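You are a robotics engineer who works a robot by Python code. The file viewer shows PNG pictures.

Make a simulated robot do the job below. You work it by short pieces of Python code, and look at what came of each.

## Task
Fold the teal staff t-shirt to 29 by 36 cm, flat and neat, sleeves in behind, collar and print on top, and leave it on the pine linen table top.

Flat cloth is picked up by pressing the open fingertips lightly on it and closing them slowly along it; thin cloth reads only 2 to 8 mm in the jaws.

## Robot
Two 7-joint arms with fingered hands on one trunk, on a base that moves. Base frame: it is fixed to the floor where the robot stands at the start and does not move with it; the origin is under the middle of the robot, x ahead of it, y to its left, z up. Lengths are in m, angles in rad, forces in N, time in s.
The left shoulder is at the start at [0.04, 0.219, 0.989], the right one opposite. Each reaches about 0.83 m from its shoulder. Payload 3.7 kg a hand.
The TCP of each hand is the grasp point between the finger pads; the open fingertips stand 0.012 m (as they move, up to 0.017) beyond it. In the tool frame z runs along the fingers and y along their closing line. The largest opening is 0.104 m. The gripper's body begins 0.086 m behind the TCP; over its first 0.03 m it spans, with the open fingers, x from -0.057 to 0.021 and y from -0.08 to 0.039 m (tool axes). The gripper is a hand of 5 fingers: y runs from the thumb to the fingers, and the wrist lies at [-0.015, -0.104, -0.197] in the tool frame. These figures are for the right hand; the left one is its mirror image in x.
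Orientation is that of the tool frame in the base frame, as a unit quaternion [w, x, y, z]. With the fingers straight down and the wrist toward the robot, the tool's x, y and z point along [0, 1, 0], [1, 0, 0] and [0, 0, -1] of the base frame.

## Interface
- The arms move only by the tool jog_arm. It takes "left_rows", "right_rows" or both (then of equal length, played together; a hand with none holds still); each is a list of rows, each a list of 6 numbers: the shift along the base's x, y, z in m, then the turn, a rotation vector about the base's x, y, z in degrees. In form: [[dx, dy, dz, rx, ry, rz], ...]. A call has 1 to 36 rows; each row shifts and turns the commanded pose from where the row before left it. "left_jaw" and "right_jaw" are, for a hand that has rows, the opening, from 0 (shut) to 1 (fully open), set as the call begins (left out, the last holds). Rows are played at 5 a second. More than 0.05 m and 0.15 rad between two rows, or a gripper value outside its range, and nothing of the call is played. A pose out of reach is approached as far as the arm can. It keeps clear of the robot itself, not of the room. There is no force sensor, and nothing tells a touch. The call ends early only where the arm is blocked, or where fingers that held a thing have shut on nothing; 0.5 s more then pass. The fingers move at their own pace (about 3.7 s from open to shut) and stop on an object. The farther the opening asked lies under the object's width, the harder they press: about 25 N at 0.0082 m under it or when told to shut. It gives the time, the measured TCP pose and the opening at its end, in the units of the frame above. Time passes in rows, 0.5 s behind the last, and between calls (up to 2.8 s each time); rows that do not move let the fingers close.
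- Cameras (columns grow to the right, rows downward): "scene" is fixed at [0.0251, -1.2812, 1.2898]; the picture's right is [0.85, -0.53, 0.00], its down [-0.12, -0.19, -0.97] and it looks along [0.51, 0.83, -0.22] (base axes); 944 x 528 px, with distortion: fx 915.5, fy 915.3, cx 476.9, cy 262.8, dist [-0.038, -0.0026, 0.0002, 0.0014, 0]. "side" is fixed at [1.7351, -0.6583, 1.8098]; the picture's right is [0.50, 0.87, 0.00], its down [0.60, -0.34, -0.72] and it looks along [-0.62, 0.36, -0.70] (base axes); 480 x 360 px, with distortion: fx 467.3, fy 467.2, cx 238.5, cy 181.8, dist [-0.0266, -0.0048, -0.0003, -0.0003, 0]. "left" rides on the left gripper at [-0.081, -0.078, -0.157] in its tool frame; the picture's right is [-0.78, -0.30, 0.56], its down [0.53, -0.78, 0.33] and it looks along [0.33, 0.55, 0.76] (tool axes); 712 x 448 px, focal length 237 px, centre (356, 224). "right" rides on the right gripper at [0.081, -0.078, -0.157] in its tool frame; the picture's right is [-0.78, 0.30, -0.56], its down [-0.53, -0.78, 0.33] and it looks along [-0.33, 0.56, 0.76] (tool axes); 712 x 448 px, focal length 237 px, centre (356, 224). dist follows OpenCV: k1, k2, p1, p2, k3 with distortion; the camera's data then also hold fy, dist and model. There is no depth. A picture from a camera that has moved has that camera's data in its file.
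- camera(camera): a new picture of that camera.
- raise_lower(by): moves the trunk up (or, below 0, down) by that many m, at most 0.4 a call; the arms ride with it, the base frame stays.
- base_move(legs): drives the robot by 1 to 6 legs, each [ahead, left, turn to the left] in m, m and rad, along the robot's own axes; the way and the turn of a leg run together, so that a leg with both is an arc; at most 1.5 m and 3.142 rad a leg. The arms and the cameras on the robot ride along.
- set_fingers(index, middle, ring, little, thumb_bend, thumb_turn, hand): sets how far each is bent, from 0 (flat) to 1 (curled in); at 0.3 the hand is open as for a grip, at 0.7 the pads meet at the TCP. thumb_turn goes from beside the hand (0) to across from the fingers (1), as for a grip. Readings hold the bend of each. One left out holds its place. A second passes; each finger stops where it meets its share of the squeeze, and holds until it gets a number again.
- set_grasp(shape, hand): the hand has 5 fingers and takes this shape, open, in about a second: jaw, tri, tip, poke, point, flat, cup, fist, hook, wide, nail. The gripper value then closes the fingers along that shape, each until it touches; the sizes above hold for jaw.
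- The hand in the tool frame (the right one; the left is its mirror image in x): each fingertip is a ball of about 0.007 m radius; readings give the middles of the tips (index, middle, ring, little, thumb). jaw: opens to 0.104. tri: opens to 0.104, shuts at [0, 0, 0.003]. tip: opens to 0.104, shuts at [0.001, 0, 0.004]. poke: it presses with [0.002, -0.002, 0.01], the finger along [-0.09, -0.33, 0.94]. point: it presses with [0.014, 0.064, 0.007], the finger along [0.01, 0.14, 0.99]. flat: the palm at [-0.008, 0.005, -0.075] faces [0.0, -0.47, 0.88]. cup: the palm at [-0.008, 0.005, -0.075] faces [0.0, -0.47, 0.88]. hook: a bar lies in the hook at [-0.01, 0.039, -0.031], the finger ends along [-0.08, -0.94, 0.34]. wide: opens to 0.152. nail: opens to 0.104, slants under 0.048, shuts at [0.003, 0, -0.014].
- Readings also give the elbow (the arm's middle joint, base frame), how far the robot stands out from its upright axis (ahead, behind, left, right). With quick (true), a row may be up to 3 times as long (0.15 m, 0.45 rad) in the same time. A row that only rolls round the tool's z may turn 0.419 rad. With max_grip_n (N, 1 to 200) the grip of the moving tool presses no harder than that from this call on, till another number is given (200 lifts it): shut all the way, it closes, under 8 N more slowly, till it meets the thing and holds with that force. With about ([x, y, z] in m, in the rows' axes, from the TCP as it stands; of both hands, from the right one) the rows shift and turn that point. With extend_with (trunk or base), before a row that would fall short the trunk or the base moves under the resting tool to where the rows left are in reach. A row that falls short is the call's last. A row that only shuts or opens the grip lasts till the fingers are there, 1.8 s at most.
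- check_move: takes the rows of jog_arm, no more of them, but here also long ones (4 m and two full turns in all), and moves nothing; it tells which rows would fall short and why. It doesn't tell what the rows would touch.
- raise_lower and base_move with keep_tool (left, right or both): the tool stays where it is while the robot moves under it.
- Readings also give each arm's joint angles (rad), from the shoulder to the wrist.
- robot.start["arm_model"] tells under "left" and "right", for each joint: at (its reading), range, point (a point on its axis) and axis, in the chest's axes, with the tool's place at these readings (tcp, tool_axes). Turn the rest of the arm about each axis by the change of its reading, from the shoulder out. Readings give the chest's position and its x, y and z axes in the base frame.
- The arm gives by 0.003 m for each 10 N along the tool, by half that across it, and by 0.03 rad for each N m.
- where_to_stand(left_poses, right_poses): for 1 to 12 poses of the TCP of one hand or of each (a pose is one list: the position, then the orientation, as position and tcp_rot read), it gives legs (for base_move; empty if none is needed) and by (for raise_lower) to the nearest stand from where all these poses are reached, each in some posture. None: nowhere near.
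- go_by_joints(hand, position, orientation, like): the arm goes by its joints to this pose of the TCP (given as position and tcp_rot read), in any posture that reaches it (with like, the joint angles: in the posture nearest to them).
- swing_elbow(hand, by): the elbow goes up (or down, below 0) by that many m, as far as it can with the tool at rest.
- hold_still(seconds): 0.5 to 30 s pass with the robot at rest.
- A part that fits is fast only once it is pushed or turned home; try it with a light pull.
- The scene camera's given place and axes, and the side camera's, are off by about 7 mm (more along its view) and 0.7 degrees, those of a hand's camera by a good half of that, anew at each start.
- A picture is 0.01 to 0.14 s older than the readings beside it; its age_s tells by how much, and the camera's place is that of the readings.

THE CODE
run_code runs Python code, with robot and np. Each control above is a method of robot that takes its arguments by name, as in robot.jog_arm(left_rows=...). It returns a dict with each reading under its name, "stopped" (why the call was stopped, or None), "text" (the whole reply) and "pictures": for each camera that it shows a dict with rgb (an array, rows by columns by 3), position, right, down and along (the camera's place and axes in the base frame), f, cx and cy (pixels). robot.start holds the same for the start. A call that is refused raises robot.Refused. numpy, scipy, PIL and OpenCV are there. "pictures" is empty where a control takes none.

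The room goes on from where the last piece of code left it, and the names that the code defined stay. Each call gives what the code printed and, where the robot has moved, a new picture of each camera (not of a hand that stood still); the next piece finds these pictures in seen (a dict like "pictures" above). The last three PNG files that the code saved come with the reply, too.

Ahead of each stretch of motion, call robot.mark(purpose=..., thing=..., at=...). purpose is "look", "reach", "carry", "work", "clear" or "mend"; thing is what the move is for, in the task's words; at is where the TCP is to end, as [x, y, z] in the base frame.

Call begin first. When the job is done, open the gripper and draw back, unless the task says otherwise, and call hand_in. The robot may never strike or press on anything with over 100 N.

Request:
begin()

```text
The code runs in /workdir/runs/start0.
t: 0.0
left_position: [0.5728, 0.155, 1.046]
left_tcp_rot: [-0.001, 0.704, 0.71, -0.001]
left_grip_width: 0.1037
left_shape: jaw
left_bend: [0.3, 0.3, 0.3, 0.3, 0.3, 0.97]
left_fingertips: [[-0.0053, 0.0576, 0.0026], [0.0105, 0.0584, 0.0049], [0.0286, 0.0602, 0.001], [0.0436, 0.0573, -0.0192], [-0.0002, -0.0595, 0.0024]]
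left_joint angles: [1.89, 0.513, -1.203, 1.354, 1.246, -1.707, 0.775]
left_elbow: [0.309, 0.358, 1.0849]
right_position: [0.3996, -0.283, 1.0957]
right_tcp_rot: [0.003, 0.707, 0.707, -0.002]
right_grip_width: 0.1037
right_shape: jaw
right_bend: [0.3, 0.3, 0.3, 0.3, 0.3, 0.97]
right_fingertips: [[0.0064, 0.0577, 0.0027], [-0.0109, 0.0592, 0.0036], [-0.0276, 0.059, 0.0002], [-0.0423, 0.0565, -0.0193], [0.0001, -0.0587, 0.0018]]
right_joint angles: [2.527, 1.056, -1.67, 1.831, -1.386, 1.7, -2.367]
right_elbow: [0.1421, -0.485, 1.1288]
trunk travel left (down, up): [-0.226, 0.246]
robot x, y, heading: [-0.0029, 0.0008, -0.002]
stands out: [0.65, 0.43, 0.43, 0.56]
chest position: [0.0013, -0.0008, 0.9879]
chest axes: [[1.0, 0.0, -0.0013], [0.0, 1.0, 0.0007], [0.0013, -0.0007, 1.0]]
at 0 s; pictures: scene, right, left, side
```

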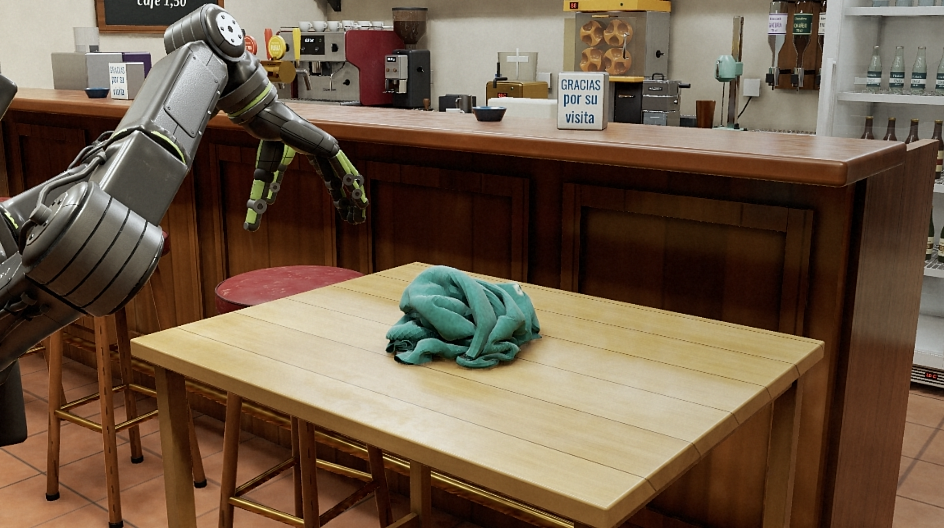

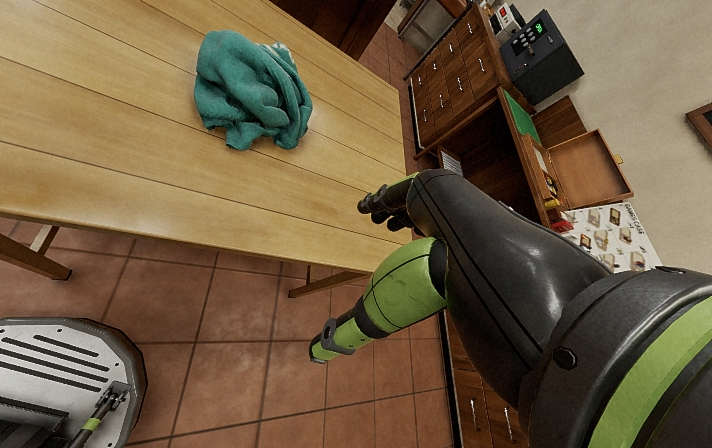

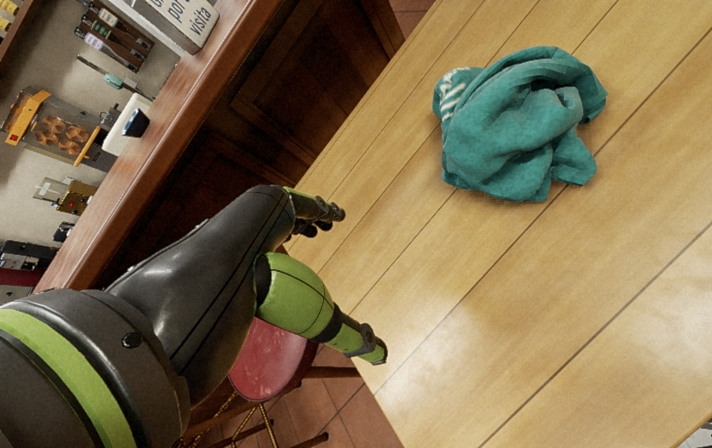

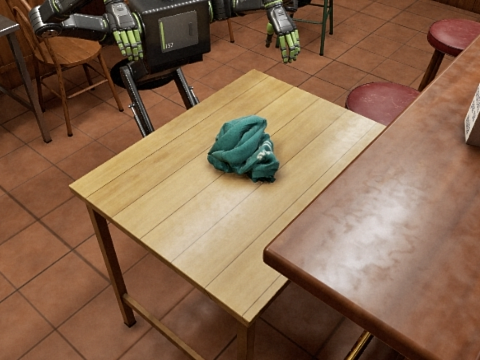

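```python
import numpy as np, cv2, json
from PIL import Image
S=robot.start
print(S.keys())
for k,p in S['pictures'].items():
    print(k,{a:(b if a!='rgb' else b.shape) for a,b in p.items()})
print(S['arm_model'])
print(S['text'])
def save(img,name,scale=1,crop=None):
    if crop is not None:
        x0,y0,x1,y1=crop; img=img[y0:y1,x0:x1]
    if scale!=1: img=cv2.resize(img,None,fx=scale,fy=scale,interpolation=cv2.INTER_CUBIC)
    Image.fromarray(img).save(name)
P=S['pictures']
save(P['scene']['rgb'],'a.png',5,(370,245,560,385))
save(P['left']['rgb'],'b.png',5,(415,30,625,220))
save(P['right']['rgb'],'c.png',6,(180,15,330,165))
```

```text
dict_keys(['stopped', 'text', 't', 'left_position', 'left_tcp_rot', 'left_grip_width', 'left_shape', 'left_bend', 'left_fingertips', 'left_joint angles', 'left_elbow', 'right_position', 'right_tcp_rot', 'right_grip_width', 'right_shape', 'right_bend', 'right_fingertips', 'right_joint angles', 'right_elbow', 'trunk travel left (down, up)', 'robot x, y, heading', 'stands out', 'chest position', 'chest axes', 'pictures', 'arm_model'])
scene {'position': array([ 0.0251, -1.2812,  1.2898]), 'right': array([ 0.8509, -0.5254,  0.    ]), 'down': array([-0.118 , -0.1911, -0.9745]), 'along': array([ 0.512 ,  0.8291, -0.2246]), 'f': 915.5, 'cx': 476.9, 'cy': 262.8, 'fy': 915.3, 'dist': array([-0.038 , -0.0026,  0.0002,  0.0014,  0.    ]), 'model': 'radial', 'age_s': 0.05, 'rgb': (528, 944, 3)}
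right {'position': array([ 0.3216, -0.2014,  1.2525]), 'right': array([ 0.2953, -0.7723,  0.5624]), 'down': array([-0.7761, -0.5372, -0.3304]), 'along': array([ 0.5573, -0.3389, -0.758 ]), 'f': 237.4, 'cx': 356.0, 'cy': 224.0, 'age_s': 0.05, 'rgb': (448, 712, 3)}
left {'position': array([0.4964, 0.0734, 1.2035]), 'right': array([-0.2904, -0.7786, -0.5564]), 'down': array([-0.7835,  0.5272, -0.3288]), 'along': array([ 0.5494,  0.3404, -0.7631]), 'f': 237.4, 'cx': 356.0, 'cy': 224.0, 'age_s': 0.021, 'rgb': (448, 712, 3)}
side {'position': array([ 1.7351, -0.6583,  1.8098]), 'right': array([0.4952, 0.8688, 0.    ]), 'down': array([ 0.6041, -0.3443, -0.7187]), 'along': array([-0.6244,  0.3559, -0.6953]), 'f': 467.3, 'cx': 238.5, 'cy': 181.8, 'fy': 467.2, 'dist': array([-0.0266, -0.0048, -0.0003, -0.0003,  0.    ]), 'model': 'radial', 'age_s': 0.077, 'rgb': (360, 480, 3)}
{'left': {'at': [1.89019, 0.51278, -1.20253, 1.35472, 1.24617, -1.70711, 0.77562], 'range': [[-1.15192, 2.96706], [-0.40143, 2.56563], [-2.56563, 2.56563], [0.03491, 2.51327], [-2.86234, 2.86234], [-2.00713, 2.00713], [-3.00197, 3.00197]], 'point': [[0.0388, 0.1514, 0.0005], [0.0388, 0.2199, 0.0005], [0.1174, 0.2666, 0.0266], [0.3075, 0.3593, 0.0972], [0.3682, 0.3079, 0.1505], [0.4659, 0.1708, 0.2569], [0.499, 0.1711, 0.2129]], 'axis': [[0.0, -1.0, 0.0007], [-0.3153, 0.0007, 0.949], [-0.827, -0.4908, -0.2744], [0.4617, -0.3143, -0.8295], [-0.4907, 0.6885, -0.534], [-0.5531, -0.7197, -0.4196], [-0.6004, -0.0049, 0.7997]], 'slides': [False, False, False, False, False, False, False], 'tcp': [0.5702, 0.1566, 0.0595], 'tool_axes': [[-0.0095, 1.0, -0.001], [1.0, 0.0095, -0.0018], [-0.0018, -0.0011, -1.0]]}, 'right': {'at': [2.52671, 1.0561, -1.66976, 1.83085, -1.38597, 1.69943, -2.36736], 'range': [[-1.15192, 2.96706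], [-0.40143, 2.56563], [-2.56563, 2.56563], [0.03491, 2.51327], [-2.86234, 2.86234], [-2.00713, 2.00713], [-3.00197, 3.00197]], 'point': [[0.0388, -0.1499, 0.0007], [0.0388, -0.2184, 0.0008], [0.0657, -0.3012, 0.0392], [0.1403, -0.4846, 0.1417], [0.1944, -0.4335, 0.202], [0.2914, -0.2946, 0.3066], [0.3247, -0.295, 0.2628]], 'axis': [[0.0, -1.0, 0.0007], [0.8175, -0.0004, -0.5759], [0.2835, -0.8701, 0.4031], [-0.764, 0.0491, 0.6434], [0.4872, 0.6977, 0.5252], [-0.5563, 0.7116, -0.4292], [0.6051, -0.0071, -0.7961]], 'slides': [False, False, False, False, False, False, False], 'tcp': [0.3967, -0.2813, 0.1097], 'tool_axes': [[0.0004, 1.0, -0.0086], [1.0, -0.0004, 0.0042], [0.0042, -0.0086, -1.0]]}}
t: 0.0
left_position: [0.5728, 0.155, 1.046]
left_tcp_rot: [-0.001, 0.704, 0.71, -0.001]
left_grip_width: 0.1037
left_shape: jaw
left_bend: [0.3, 0.3, 0.3, 0.3, 0.3, 0.97]
left_fingertips: [[-0.0053, 0.0576, 0.0026], [0.0105, 0.0584, 0.0049], [0.0286, 0.0602, 0.001], [0.0436, 0.0573, -0.0192], [-0.0002, -0.0595, 0.0024]]
left_joint angles: [1.89, 0.513, -1.203, 1.354, 1.246, -1.707, 0.775]
left_elbow: [0.309, 0.358, 1.0849]
right_position: [0.3996, -0.283, 1.0957]
right_tcp_rot: [0.003, 0.707, 0.707, -0.002]
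right_grip_width: 0.1037
right_shape: jaw
right_bend: [0.3, 0.3, 0.3, 0.3, 0.3, 0.97]
right_fingertips: [[0.0064, 0.0577, 0.0027], [-0.0109, 0.0592, 0.0036], [-0.0276, 0.059, 0.0002], [-0.0423, 0.0565, -0.0193], [0.0001, -0.0587, 0.0018]]
right_joint angles: [2.527, 1.056, -1.67, 1.831, -1.386, 1.7, -2.367]
right_elbow: [0.1421, -0.485, 1.1288]
trunk travel left (down, up): [-0.226, 0.246]
robot x, y, heading: [-0.0029, 0.0008, -0.002]
stands out: [0.65, 0.43, 0.43, 0.56]
chest position: [0.0013, -0.0008, 0.9879]
chest axes: [[1.0, 0.0, -0.0013], [0.0, 1.0, 0.0007], [0.0013, -0.0007, 1.0]]
at 0 s; pictures: a.png, b.png, c.png
```

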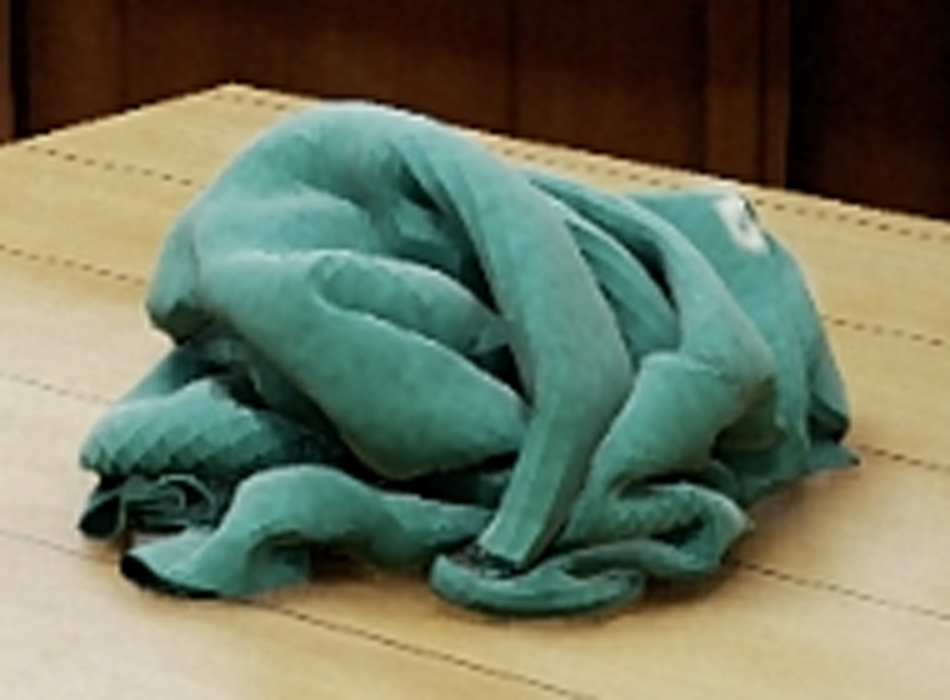

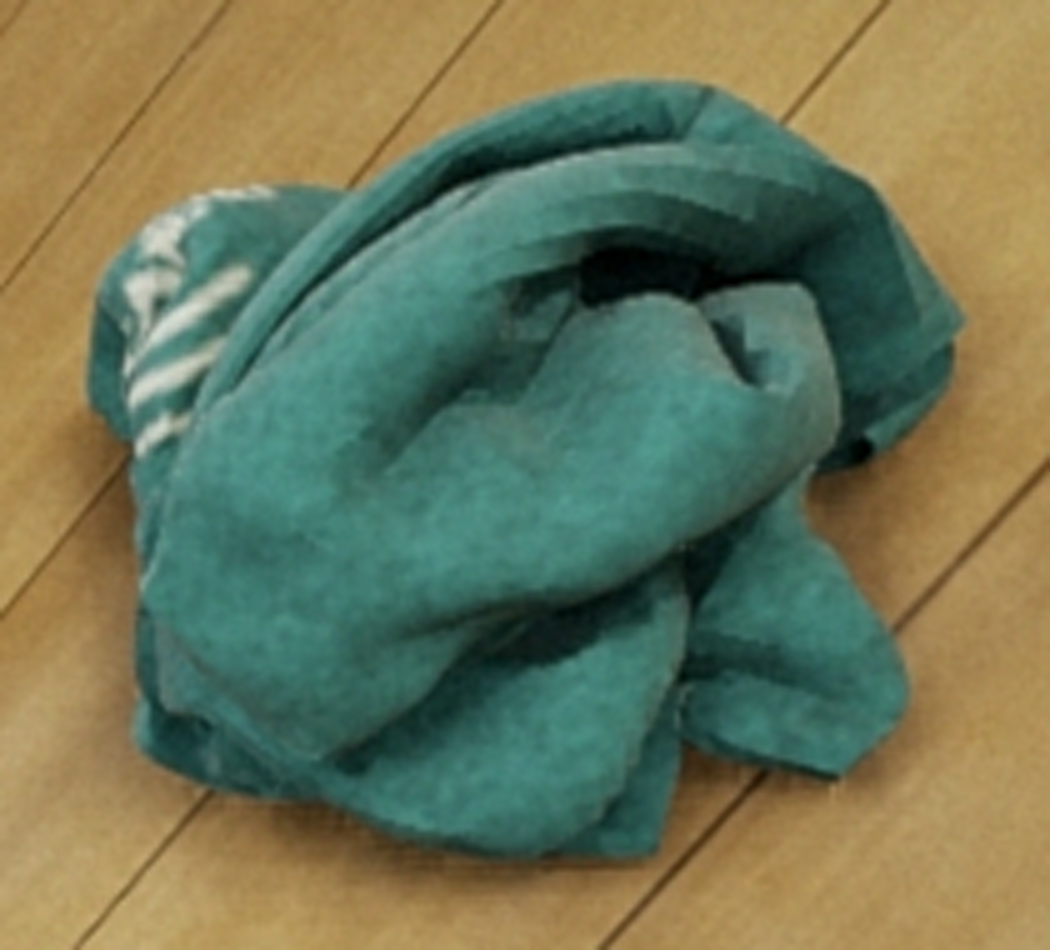

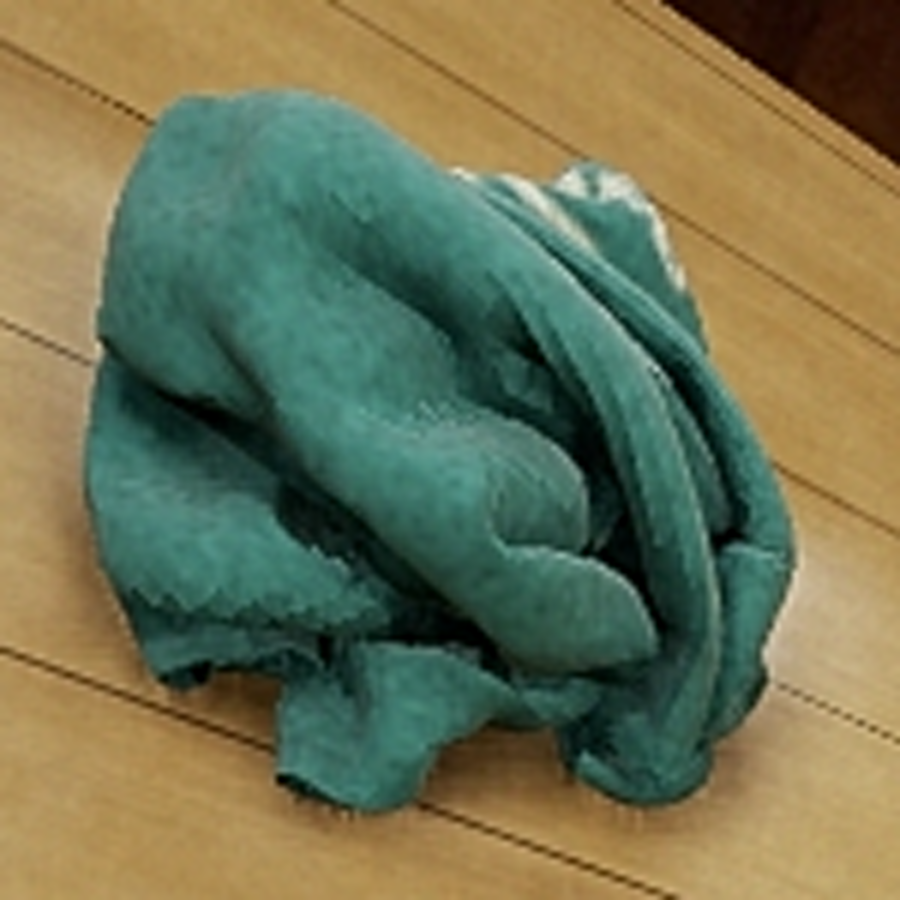

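```python
from scipy.spatial.transform import Rotation as Rot
def KD(p):
    K=np.array([[p['f'],0,p['cx']],[0,p.get('fy',p['f']),p['cy']],[0,0,1.]])
    return K,np.array(p.get('dist',np.zeros(5)),float)
def RM(p): return np.array([p['right'],p['down'],p['along']])
def ray(p,uv):
    K,D=KD(p)
    x=cv2.undistortPoints(np.array([[uv]],float),K,D)[0,0]
    d=RM(p).T@np.array([x[0],x[1],1]); return np.array(p['position']),d/np.linalg.norm(d)
def proj(p,X):
    K,D=KD(p); X=np.atleast_2d(X).astype(float)
    c=(X-p['position'])@RM(p).T
    x=c[:,0]/c[:,2]; y=c[:,1]/c[:,2]; r2=x*x+y*y
    k=1+D[0]*r2+D[1]*r2*r2
    xd=x*k+2*D[2]*x*y+D[3]*(r2+2*x*x); yd=y*k+D[2]*(r2+2*y*y)+2*D[3]*x*y
    uv=np.stack([K[0,0]*xd+K[0,2],K[1,1]*yd+K[1,2]],1)
    uv[c[:,2]<=0.01]=-1e4
    return uv
def tri(obs):
    A=np.zeros((3,3));b=np.zeros(3);rs=[]
    for p,uv in obs:
        o,d=ray(p,uv);M=np.eye(3)-np.outer(d,d);A+=M;b+=M@o;rs.append((o,M))
    X=np.linalg.solve(A,b)
    return X.round(4),[round(float(np.linalg.norm(M@(X-o))),4) for o,M in rs]
def onz(p,uv,z):
    o,d=ray(p,uv);return (o+d*(z-o[2])/d[2]).round(4)
sc,sd,L,R=P['scene'],P['side'],P['left'],P['right']
print('near-left',tri([(sc,(131,340)),(sd,(254,69))]))
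print('far-left',tri([(sc,(417,262)),(sd,(387,126))]))
print('far-right',tri([(sc,(824,342)),(sd,(248,321))]))
print('near-right',tri([(sc,(607,511)),(sd,(69,185))]))
print('counter corner',tri([(sc,(845,165)),(sd,(264,250))]))
save(sd['rgb'],'a.png',3)
save(sc['rgb'],'b.png',2)
```

```text
near-left (array([0.2952, 0.2361, 0.8223]), [0.0074, 0.0074])
far-left (array([0.9023, 0.384 , 0.8626]), [0.0045, 0.0045])
far-right (array([ 1.2646, -0.3637,  0.825 ]), [0.0017, 0.0017])
near-right (array([ 0.603 , -0.6057,  0.8191]), [0.0003, 0.0003])
counter corner (array([ 1.2927, -0.3514,  1.1147]), [0.0003, 0.0003])
at 0 s; pictures: a.png, b.png
```

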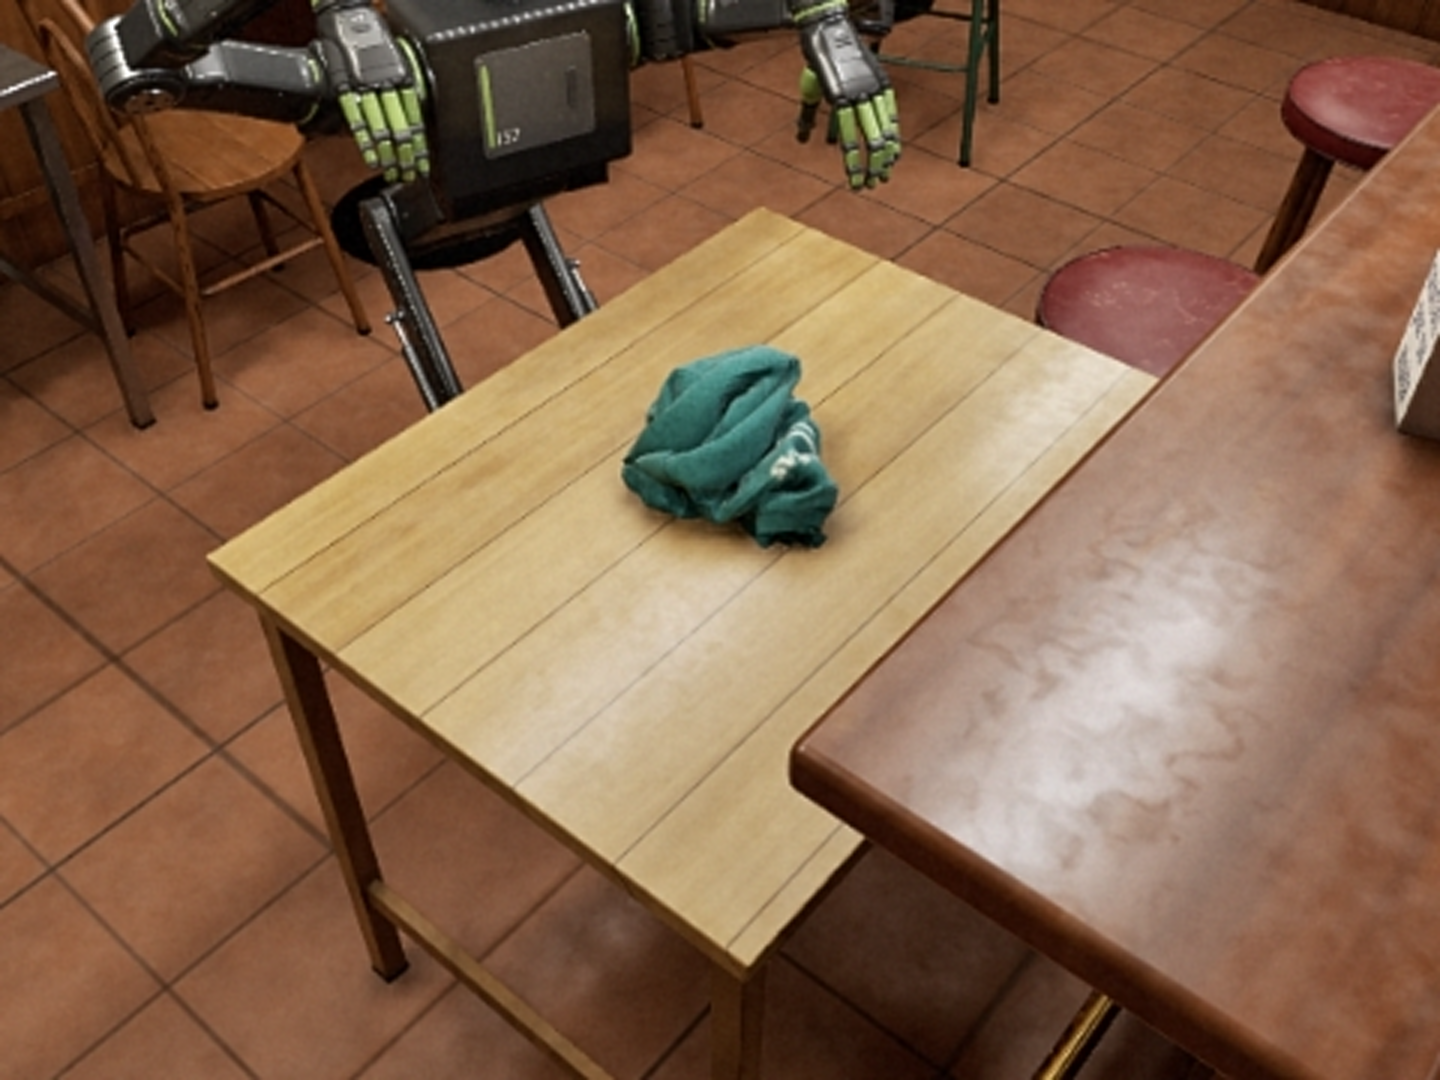

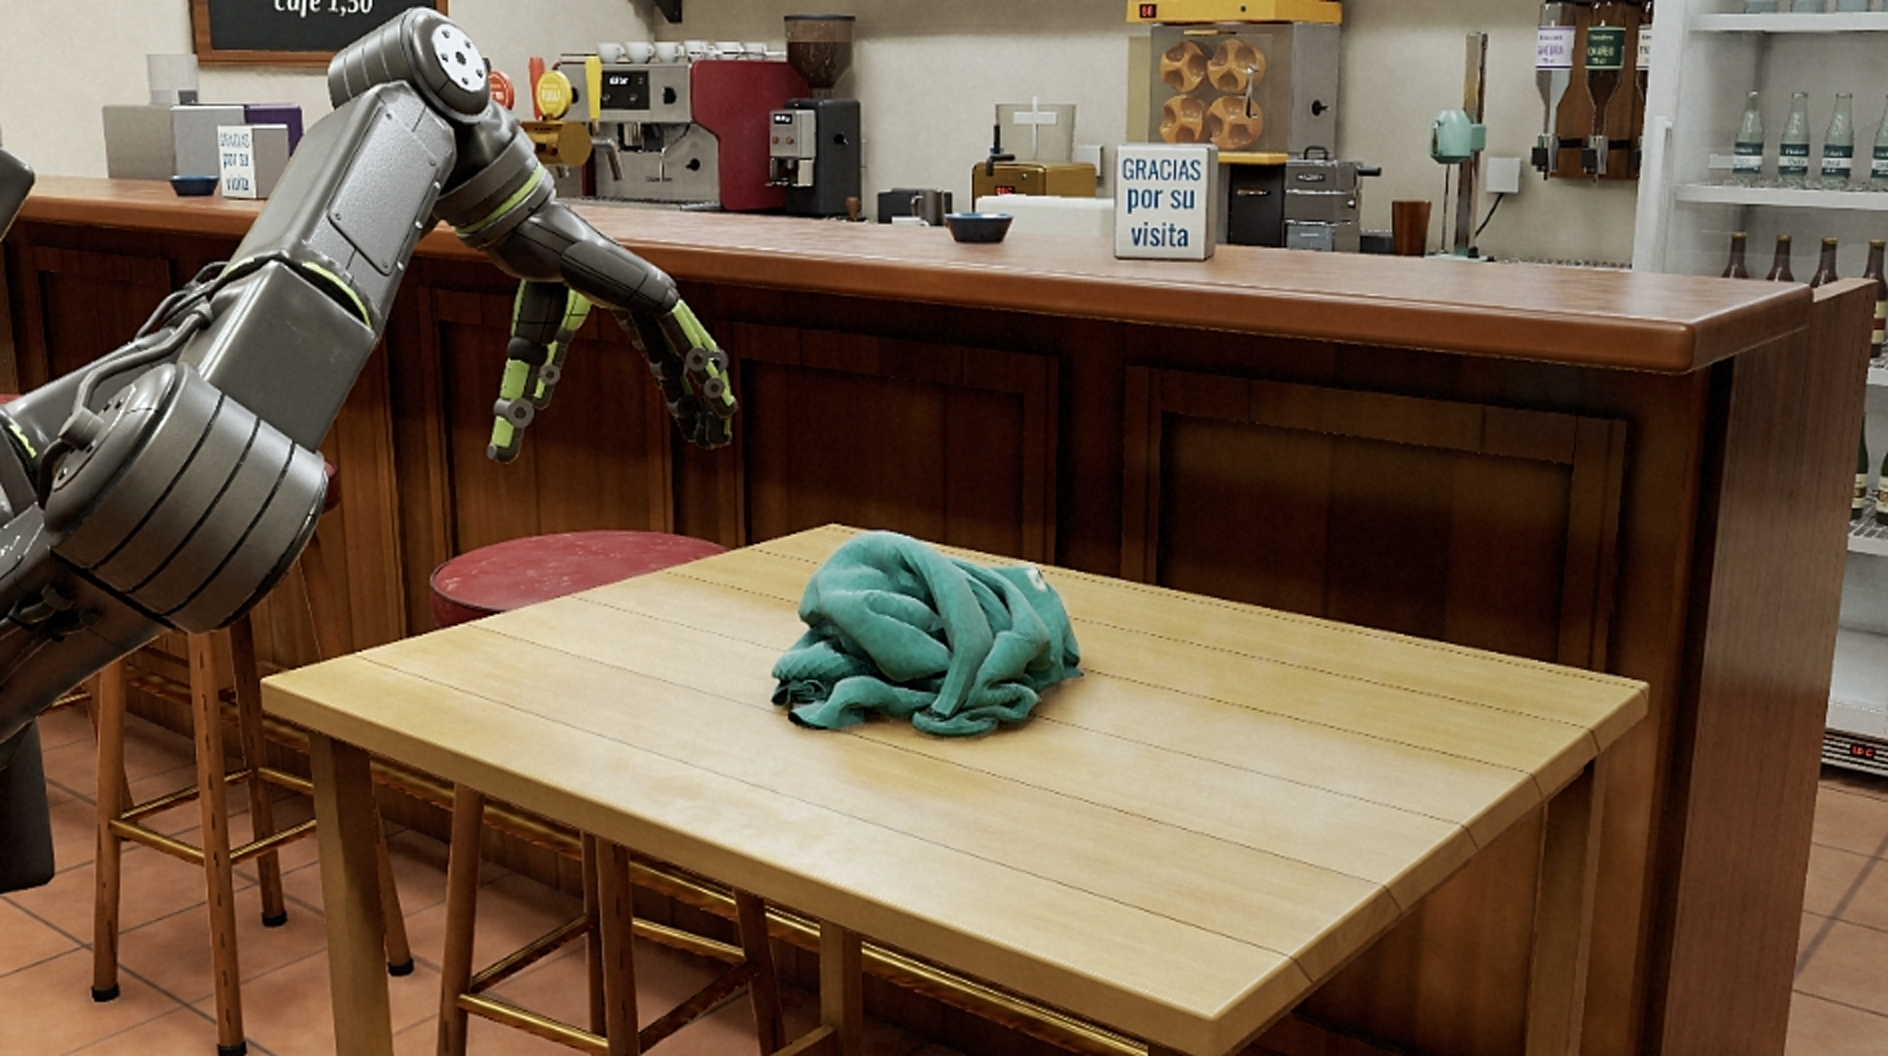

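```python
ZT=0.82
TH=np.radians(20.1)
Rt=Rot.from_euler('z',TH).as_matrix()
def W(u,v,z): return Rt@np.array([u,v,z],float)
def T(p): return (Rt.T@np.array(p,float)).round(4)
for c in [(0.2952,0.2361,.82),(1.2646,-0.3637,.82),(0.603,-0.6057,.82),(1.2927,-0.3514,1.11)]: print(T(c))
def ortho(p,z=ZT,ur=(0.25,1.15),vr=(-0.87,0.23),res=0.001,grid=True):
    us=np.arange(ur[1],ur[0],-res);vs=np.arange(vr[1],vr[0],-res)
    V,U=np.meshgrid(vs,us)
    X=np.stack([U.ravel(),V.ravel(),np.full(U.size,z)],1)@Rt.T
    uv=proj(p,X).astype(np.float32)
    im=cv2.remap(p['rgb'],uv[:,0].reshape(U.shape),uv[:,1].reshape(U.shape),cv2.INTER_CUBIC)
    if grid:
        ov=im.copy()
        for u in np.arange(np.ceil(ur[0]*10)/10,ur[1],0.1):
            r=int(round((ur[1]-u)/res));cv2.line(ov,(0,r),(im.shape[1],r),(255,255,255),1);cv2.putText(im,'%.1f'%u,(2,r-2),0,0.5,(255,0,0),1);cv2.putText(ov,'%.1f'%u,(2,r-2),0,0.5,(255,0,0),1)
        for v in np.arange(np.ceil(vr[0]*10)/10,vr[1],0.1):
            c=int(round((vr[1]-v)/res));cv2.line(ov,(c,0),(c,im.shape[0]),(255,255,255),1);cv2.putText(im,'%.1f'%v,(c+2,14),0,0.5,(255,0,0),1);cv2.putText(ov,'%.1f'%v,(c+2,14),0,0.5,(255,0,0),1)
        im=cv2.addWeighted(im,0.7,ov,0.3,0)
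    return im
ims=[ortho(P[k],res=0.0015) for k in ['scene','side','left','right']]
save(np.vstack([np.hstack(ims[:2]),np.hstack(ims[2:])]),'a.png')
for uv in [(147,385),(135,350),(100,322),(50,318),(130,430)]:
    print(uv,[onz(R,uv,z) for z in (0.1,0.25)])
for uv in [(148,73),(209,50),(142,13),(208,0)]:
    print(uv,[onz(sd,uv,z) for z in (0.7,0.8,0.9,1.0)])
print(onz(sc,(26,440),0.75),ray(sc,(26,440)))
print(tri([(sc,(26,438)),(sd,(148,73))]))
```

```text
[0.3584 0.1203 0.82  ]
[ 1.0626 -0.7761  0.82  ]
[ 0.3581 -0.776   0.82  ]
[ 1.0932 -0.7742  1.11  ]
(147, 385) [array([ 0.1429, -0.2196,  0.1   ]), array([ 0.1662, -0.2172,  0.25  ])]
(135, 350) [array([ 0.2191, -0.1263,  0.1   ]), array([ 0.2325, -0.1361,  0.25  ])]
(100, 322) [array([0.259 , 0.0076, 0.1   ]), array([ 0.2672, -0.0196,  0.25  ])]
(50, 318) [array([0.2283, 0.1156, 0.1   ]), array([0.2404, 0.0743, 0.25  ])]
(130, 430) [array([ 0.0318, -0.2523,  0.1   ]), array([ 0.0696, -0.2457,  0.25  ])]
(148, 73) [array([-0.0771, -0.0953,  0.7   ]), array([ 0.0862, -0.146 ,  0.8   ]), array([ 0.2495, -0.1968,  0.9   ]), array([ 0.4128, -0.2475,  1.    ])]
(209, 50) [array([-0.1286,  0.2398,  0.7   ]), array([0.0393, 0.1589, 0.8   ]), array([0.2073, 0.078 , 0.9   ]), array([ 0.3752, -0.003 ,  1.    ])]
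(142, 13) [array([-0.6819,  0.1096,  0.7   ]), array([-0.4641,  0.0404,  0.8   ]), array([-0.2463, -0.0287,  0.9   ]), array([-0.0285, -0.0979,  1.    ])]
(208, 0) [array([-0.6551,  0.5023,  0.7   ]), array([-0.4398,  0.3977,  0.8   ]), array([-0.2244,  0.2931,  0.9   ]), array([-0.009 ,  0.1886,  1.    ])]
[0.1084 0.0877 0.75  ] (array([ 0.0251, -1.2812,  1.2898]), array([ 0.05654027,  0.92879566, -0.36625376]))
(array([ 0.1017, -0.1469,  0.8282]), [0.0171, 0.0171])
at 0 s; pictures: a.png
```

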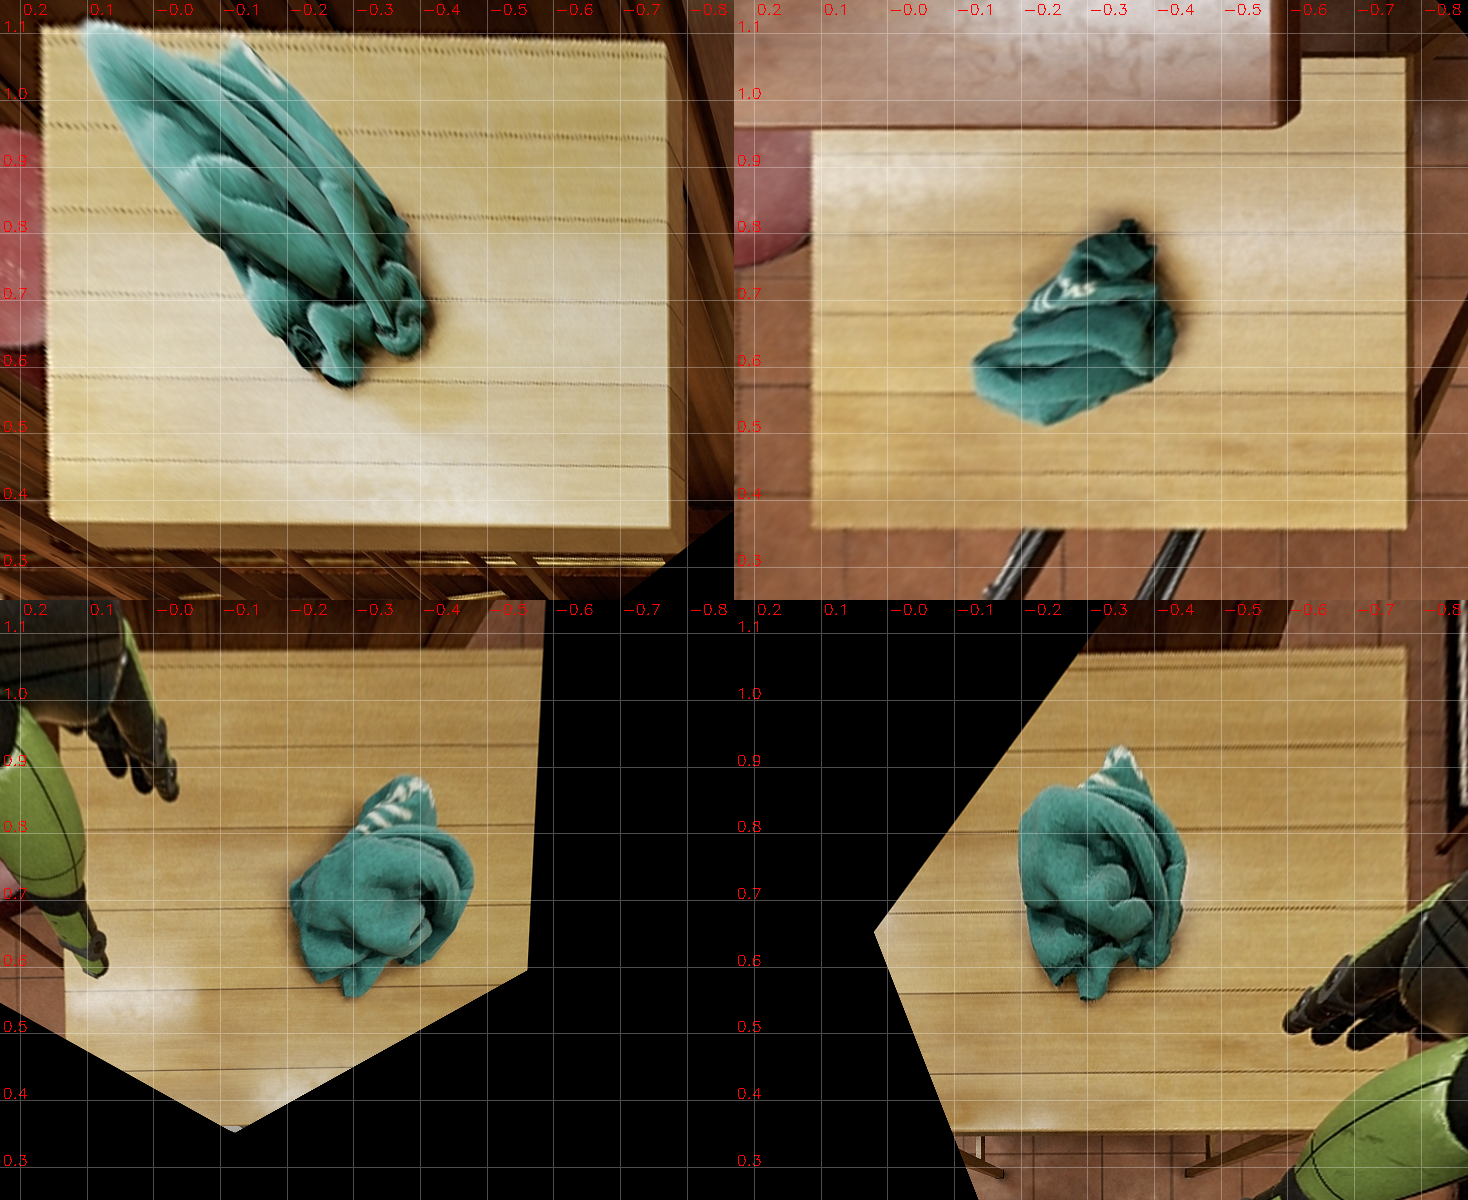

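```python
from scipy.optimize import least_squares
AM=S['arm_model']
def fk(h,q,allpts=False):
    m=AM[h];Rm=np.eye(3);t=np.zeros(3);pts=[]
    for i in range(7):
        a=np.array(m['axis'][i]);a=a/np.linalg.norm(a);p=np.array(m['point'][i])
        pts.append(Rm@p+t)
        Ri=Rot.from_rotvec(a*(q[i]-m['at'][i])).as_matrix()
        t=Rm@(p-Ri@p)+t;Rm=Rm@Ri
    pos=Rm@np.array(m['tcp'])+t;Ax=Rm@np.array(m['tool_axes']).T
    return (pos,Ax,np.array(pts)) if allpts else (pos,Ax)
for h in ['left','right']:
    pos,Ax,pts=fk(h,S[h+'_joint angles'],True)
    print(np.linalg.norm(pts[3]-pts[1]),np.linalg.norm(pts[5]-pts[3]),np.linalg.norm(pos-pts[5]),Ax.T@(pts[5]-pos),Ax.T@(pts[6]-pos))
for uv in [(121,110),(70,135),(46,141),(331,55),(322,54),(232,42)]:
    print(uv,T(onz(sd,uv,0)))
ZT=0.825
# heap features
def cs(x,y): return (370+x/5,245+y/5)
def cl(x,y): return (415+x/5,30+y/5)
def cr(x,y): return (180+x/6,15+y/6)
for nm,obs in {'sleeve tip':[(sc,cs(125,560)),(R,cr(278,778)),(L,cl(838,778))],
 'seam':[(sc,cs(645,358)),(R,cr(722,548)),(L,cl(690,120))],
 'band low':[(sc,cs(480,545)),(R,cr(600,740)),(L,cl(962,320))],
 'dimple':[(sc,cs(322,295)),(R,cr(498,543)),(L,cl(760,388))]}.items():
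    X,e=tri(obs);print(nm,T(X),e)
```

```text
0.31777812915614284 0.29347384822647515 0.22371162312621154 [ 0.01499342 -0.10452041 -0.19722789] [ 0.015023   -0.07133837 -0.15328779]
0.31783250176190425 0.29346757908517446 0.22368412960009795 [-0.01503546 -0.1044677  -0.19722788] [-0.01504546 -0.0713515  -0.15328458]
(121, 110) [-0.843   0.2338  0.    ]
(70, 135) [-0.8783 -0.144   0.    ]
(46, 141) [-0.9422 -0.2751  0.    ]
(331, 55) [-0.1711  1.7612  0.    ]
(322, 54) [-0.233   1.7289  0.    ]
(232, 42) [-0.8953  1.4224  0.    ]
sleeve tip [ 0.5526 -0.2865  0.8286] [0.0055, 0.0064, 0.0047]
seam [ 0.6715 -0.3992  0.8888] [0.0028, 0.0063, 0.0042]
band low [ 0.601  -0.3858  0.8469] [0.0033, 0.0077, 0.0052]
dimple [ 0.6046 -0.3242  0.9075] [0.0059, 0.0068, 0.0048]
at 0 s; pictures: none, as the robot has not moved
```

```python
ST={'r':S}
def upd(r):
    ST['r']=r
    if r.get('stopped'): print('STOPPED:',r['stopped'])
    return r
def q2R(q): return Rot.from_quat([q[1],q[2],q[3],q[0]]).as_matrix()
def R2q(M):
    x,y,z,w=Rot.from_matrix(M).as_quat();return [float(w),float(x),float(y),float(z)]
def pose(h):
    r=ST['r'];return Rt.T@np.array(r[h+'_position']),Rt.T@q2R(r[h+'_tcp_rot'])
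def status():
    r=ST['r']
    for h in ['left','right']:
        p,M=pose(h)
        print(h,p.round(3),'z',M[:,2].round(2),'y',M[:,1].round(2),'w',r[h+'_grip_width'],'q',r[h+'_joint angles'],'elb',T(r[h+'_elbow']).round(2))
    b=r['robot x, y, heading'];print('t',r['t'],'base',T([b[0],b[1],0])[:2],round(np.degrees(b[2]-TH),1),'chest',T(r['chest position']),r['trunk travel left (down, up)'])
def leg_to(u,v,hdeg):
    b=ST['r']['robot x, y, heading'];d=W(u,v,0)[:2]-np.array(b[:2]);c,s=np.cos(b[2]),np.sin(b[2])
    return [float(c*d[0]+s*d[1]),float(-s*d[0]+c*d[1]),float(TH+np.radians(hdeg)-b[2])]
def mark(purpose,thing,p): robot.mark(purpose=purpose,thing=thing,at=[float(x) for x in W(*p)])
mark('reach','teal staff t-shirt',(0.65,-0.17,1.05))
lg=leg_to(0.07,-0.33,0);print(lg)
r=upd(robot.base_move(legs=[lg]));print(r['text']);status()
```

```text
[0.18261722223835794, -0.28628026292960873, 0.3528111796508603]
t: 2.6
left_position: [0.7135, 0.0987, 1.0452]
left_tcp_rot: [-0.003, 0.568, 0.823, -0.002]
left_grip_width: 0.1037
left_shape: jaw
left_bend: [0.3, 0.3, 0.3, 0.3, 0.3, 0.97]
left_fingertips: [[-0.0053, 0.0576, 0.0026], [0.0105, 0.0584, 0.0049], [0.0286, 0.0602, 0.001], [0.0436, 0.0573, -0.0192], [-0.0002, -0.0595, 0.0024]]
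left_joint angles: [1.89, 0.511, -1.203, 1.353, 1.246, -1.707, 0.775]
left_elbow: [0.3948, 0.1988, 1.0849]
right_position: [0.7013, -0.3724, 1.0952]
right_tcp_rot: [0.002, 0.573, 0.82, -0.002]
right_grip_width: 0.1037
right_shape: jaw
right_bend: [0.3, 0.3, 0.3, 0.3, 0.3, 0.97]
right_fingertips: [[0.0064, 0.0577, 0.0027], [-0.0109, 0.0592, 0.0036], [-0.0276, 0.059, 0.0002], [-0.0423, 0.0565, -0.0193], [0.0001, -0.0587, 0.0018]]
right_joint angles: [2.525, 1.056, -1.67, 1.829, -1.386, 1.7, -2.368]
right_elbow: [0.5281, -0.6509, 1.129]
trunk travel left (down, up): [-0.226, 0.246]
robot x, y, heading: [0.2309, -0.2449, 0.353]
stands out: [0.65, 0.43, 0.43, 0.56]
chest position: [0.23, -0.2444, 0.9881]
chest axes: [[0.9389, 0.3443, -0.0017], [-0.3443, 0.9389, 0.0012], [0.002, -0.0006, 1.0]]
left [ 0.704 -0.153  1.045] z [-0.01  0.   -1.  ] y [ 1.    0.01 -0.01] w 0.1037 q [1.89, 0.511, -1.203, 1.353, 1.246, -1.707, 0.775] elb [0.44 0.05 1.08]
right [ 0.531 -0.591  1.095] z [-0.   -0.01 -1.  ] y [ 1.  0. -0.] w 0.1037 q [2.525, 1.056, -1.67, 1.829, -1.386, 1.7, -2.368] elb [ 0.27 -0.79  1.13]
t 2.6 base [ 0.1327 -0.3093] 0.1 chest [ 0.132  -0.3086  0.9881] [-0.226, 0.246]
at 3 s; pictures: scene, right, left, side
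```

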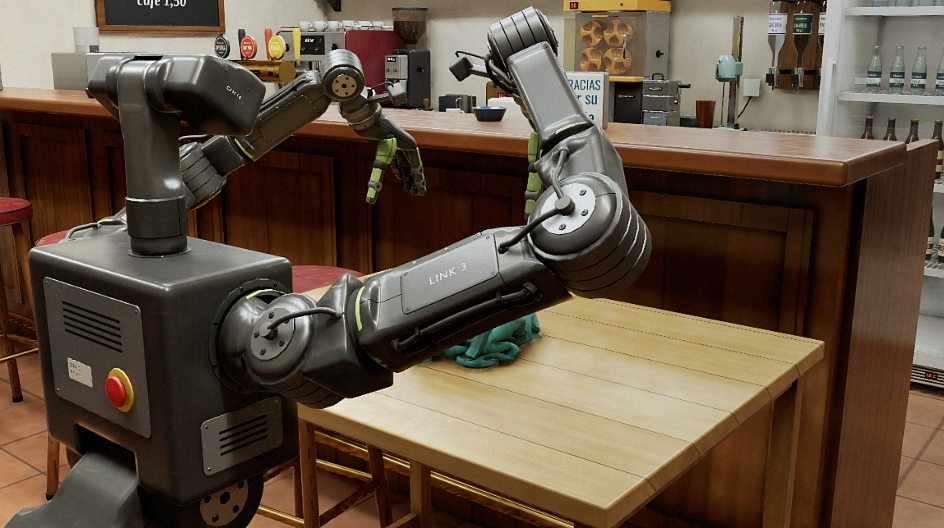

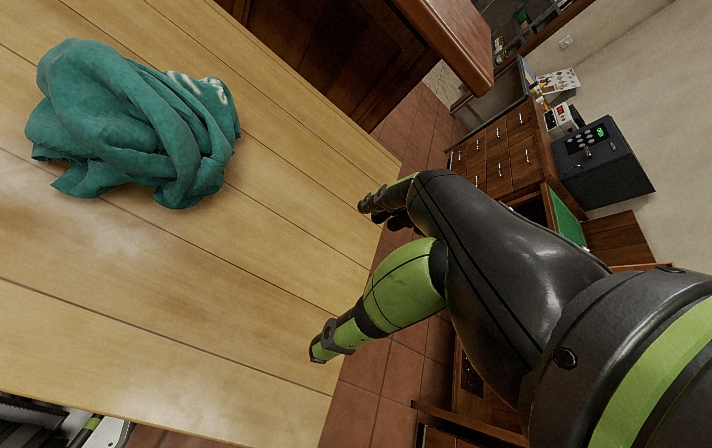

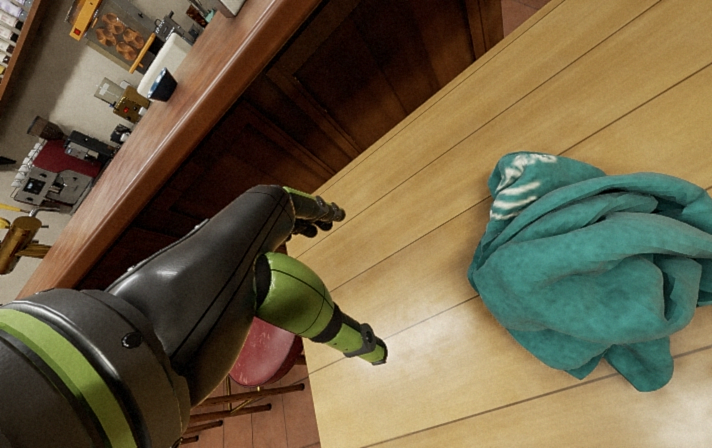

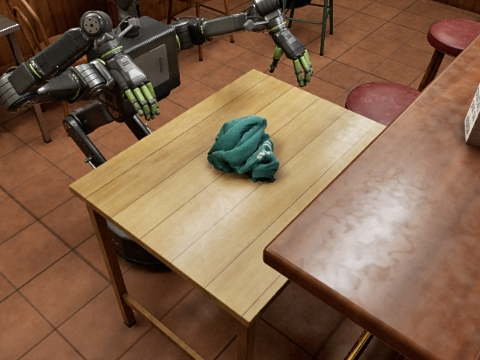

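```python
def leg_to(u,v,hdeg):
    b=ST['r']['robot x, y, heading'];d=W(u,v,0)[:2]-np.array(b[:2]);th=TH+np.radians(hdeg)-b[2]
    a=b[2]+th/2;c,s=np.cos(a),np.sin(a);k=1 if abs(th)<1e-4 else (th/2)/np.sin(th/2)
    return [float(k*(c*d[0]+s*d[1])),float(k*(-s*d[0]+c*d[1])),float(th)]
def multi(cam,n=6):
    ps=[robot.camera(camera=cam)['pictures'][cam] for i in range(n)]
    p=dict(ps[-1]);p['rgb']=np.mean([q['rgb'].astype(float) for q in ps],0).round().astype(np.uint8);return p
def enh(im,g=0.75):
    return (255*(im/255.)**g).astype(np.uint8)
P1={k:multi(k) for k in ['left','right','side']}
save(enh(P1['left']['rgb']),'a.png',5,(460,140,712,400))
save(enh(P1['right']['rgb']),'b.png',6,(15,30,250,220))
save(enh(P1['side']['rgb']),'c.png',10,(195,105,295,195))
print(robot.camera(camera='side')['text'])
```

```text
taken
at 3 s; pictures: a.png, b.png, c.png
```

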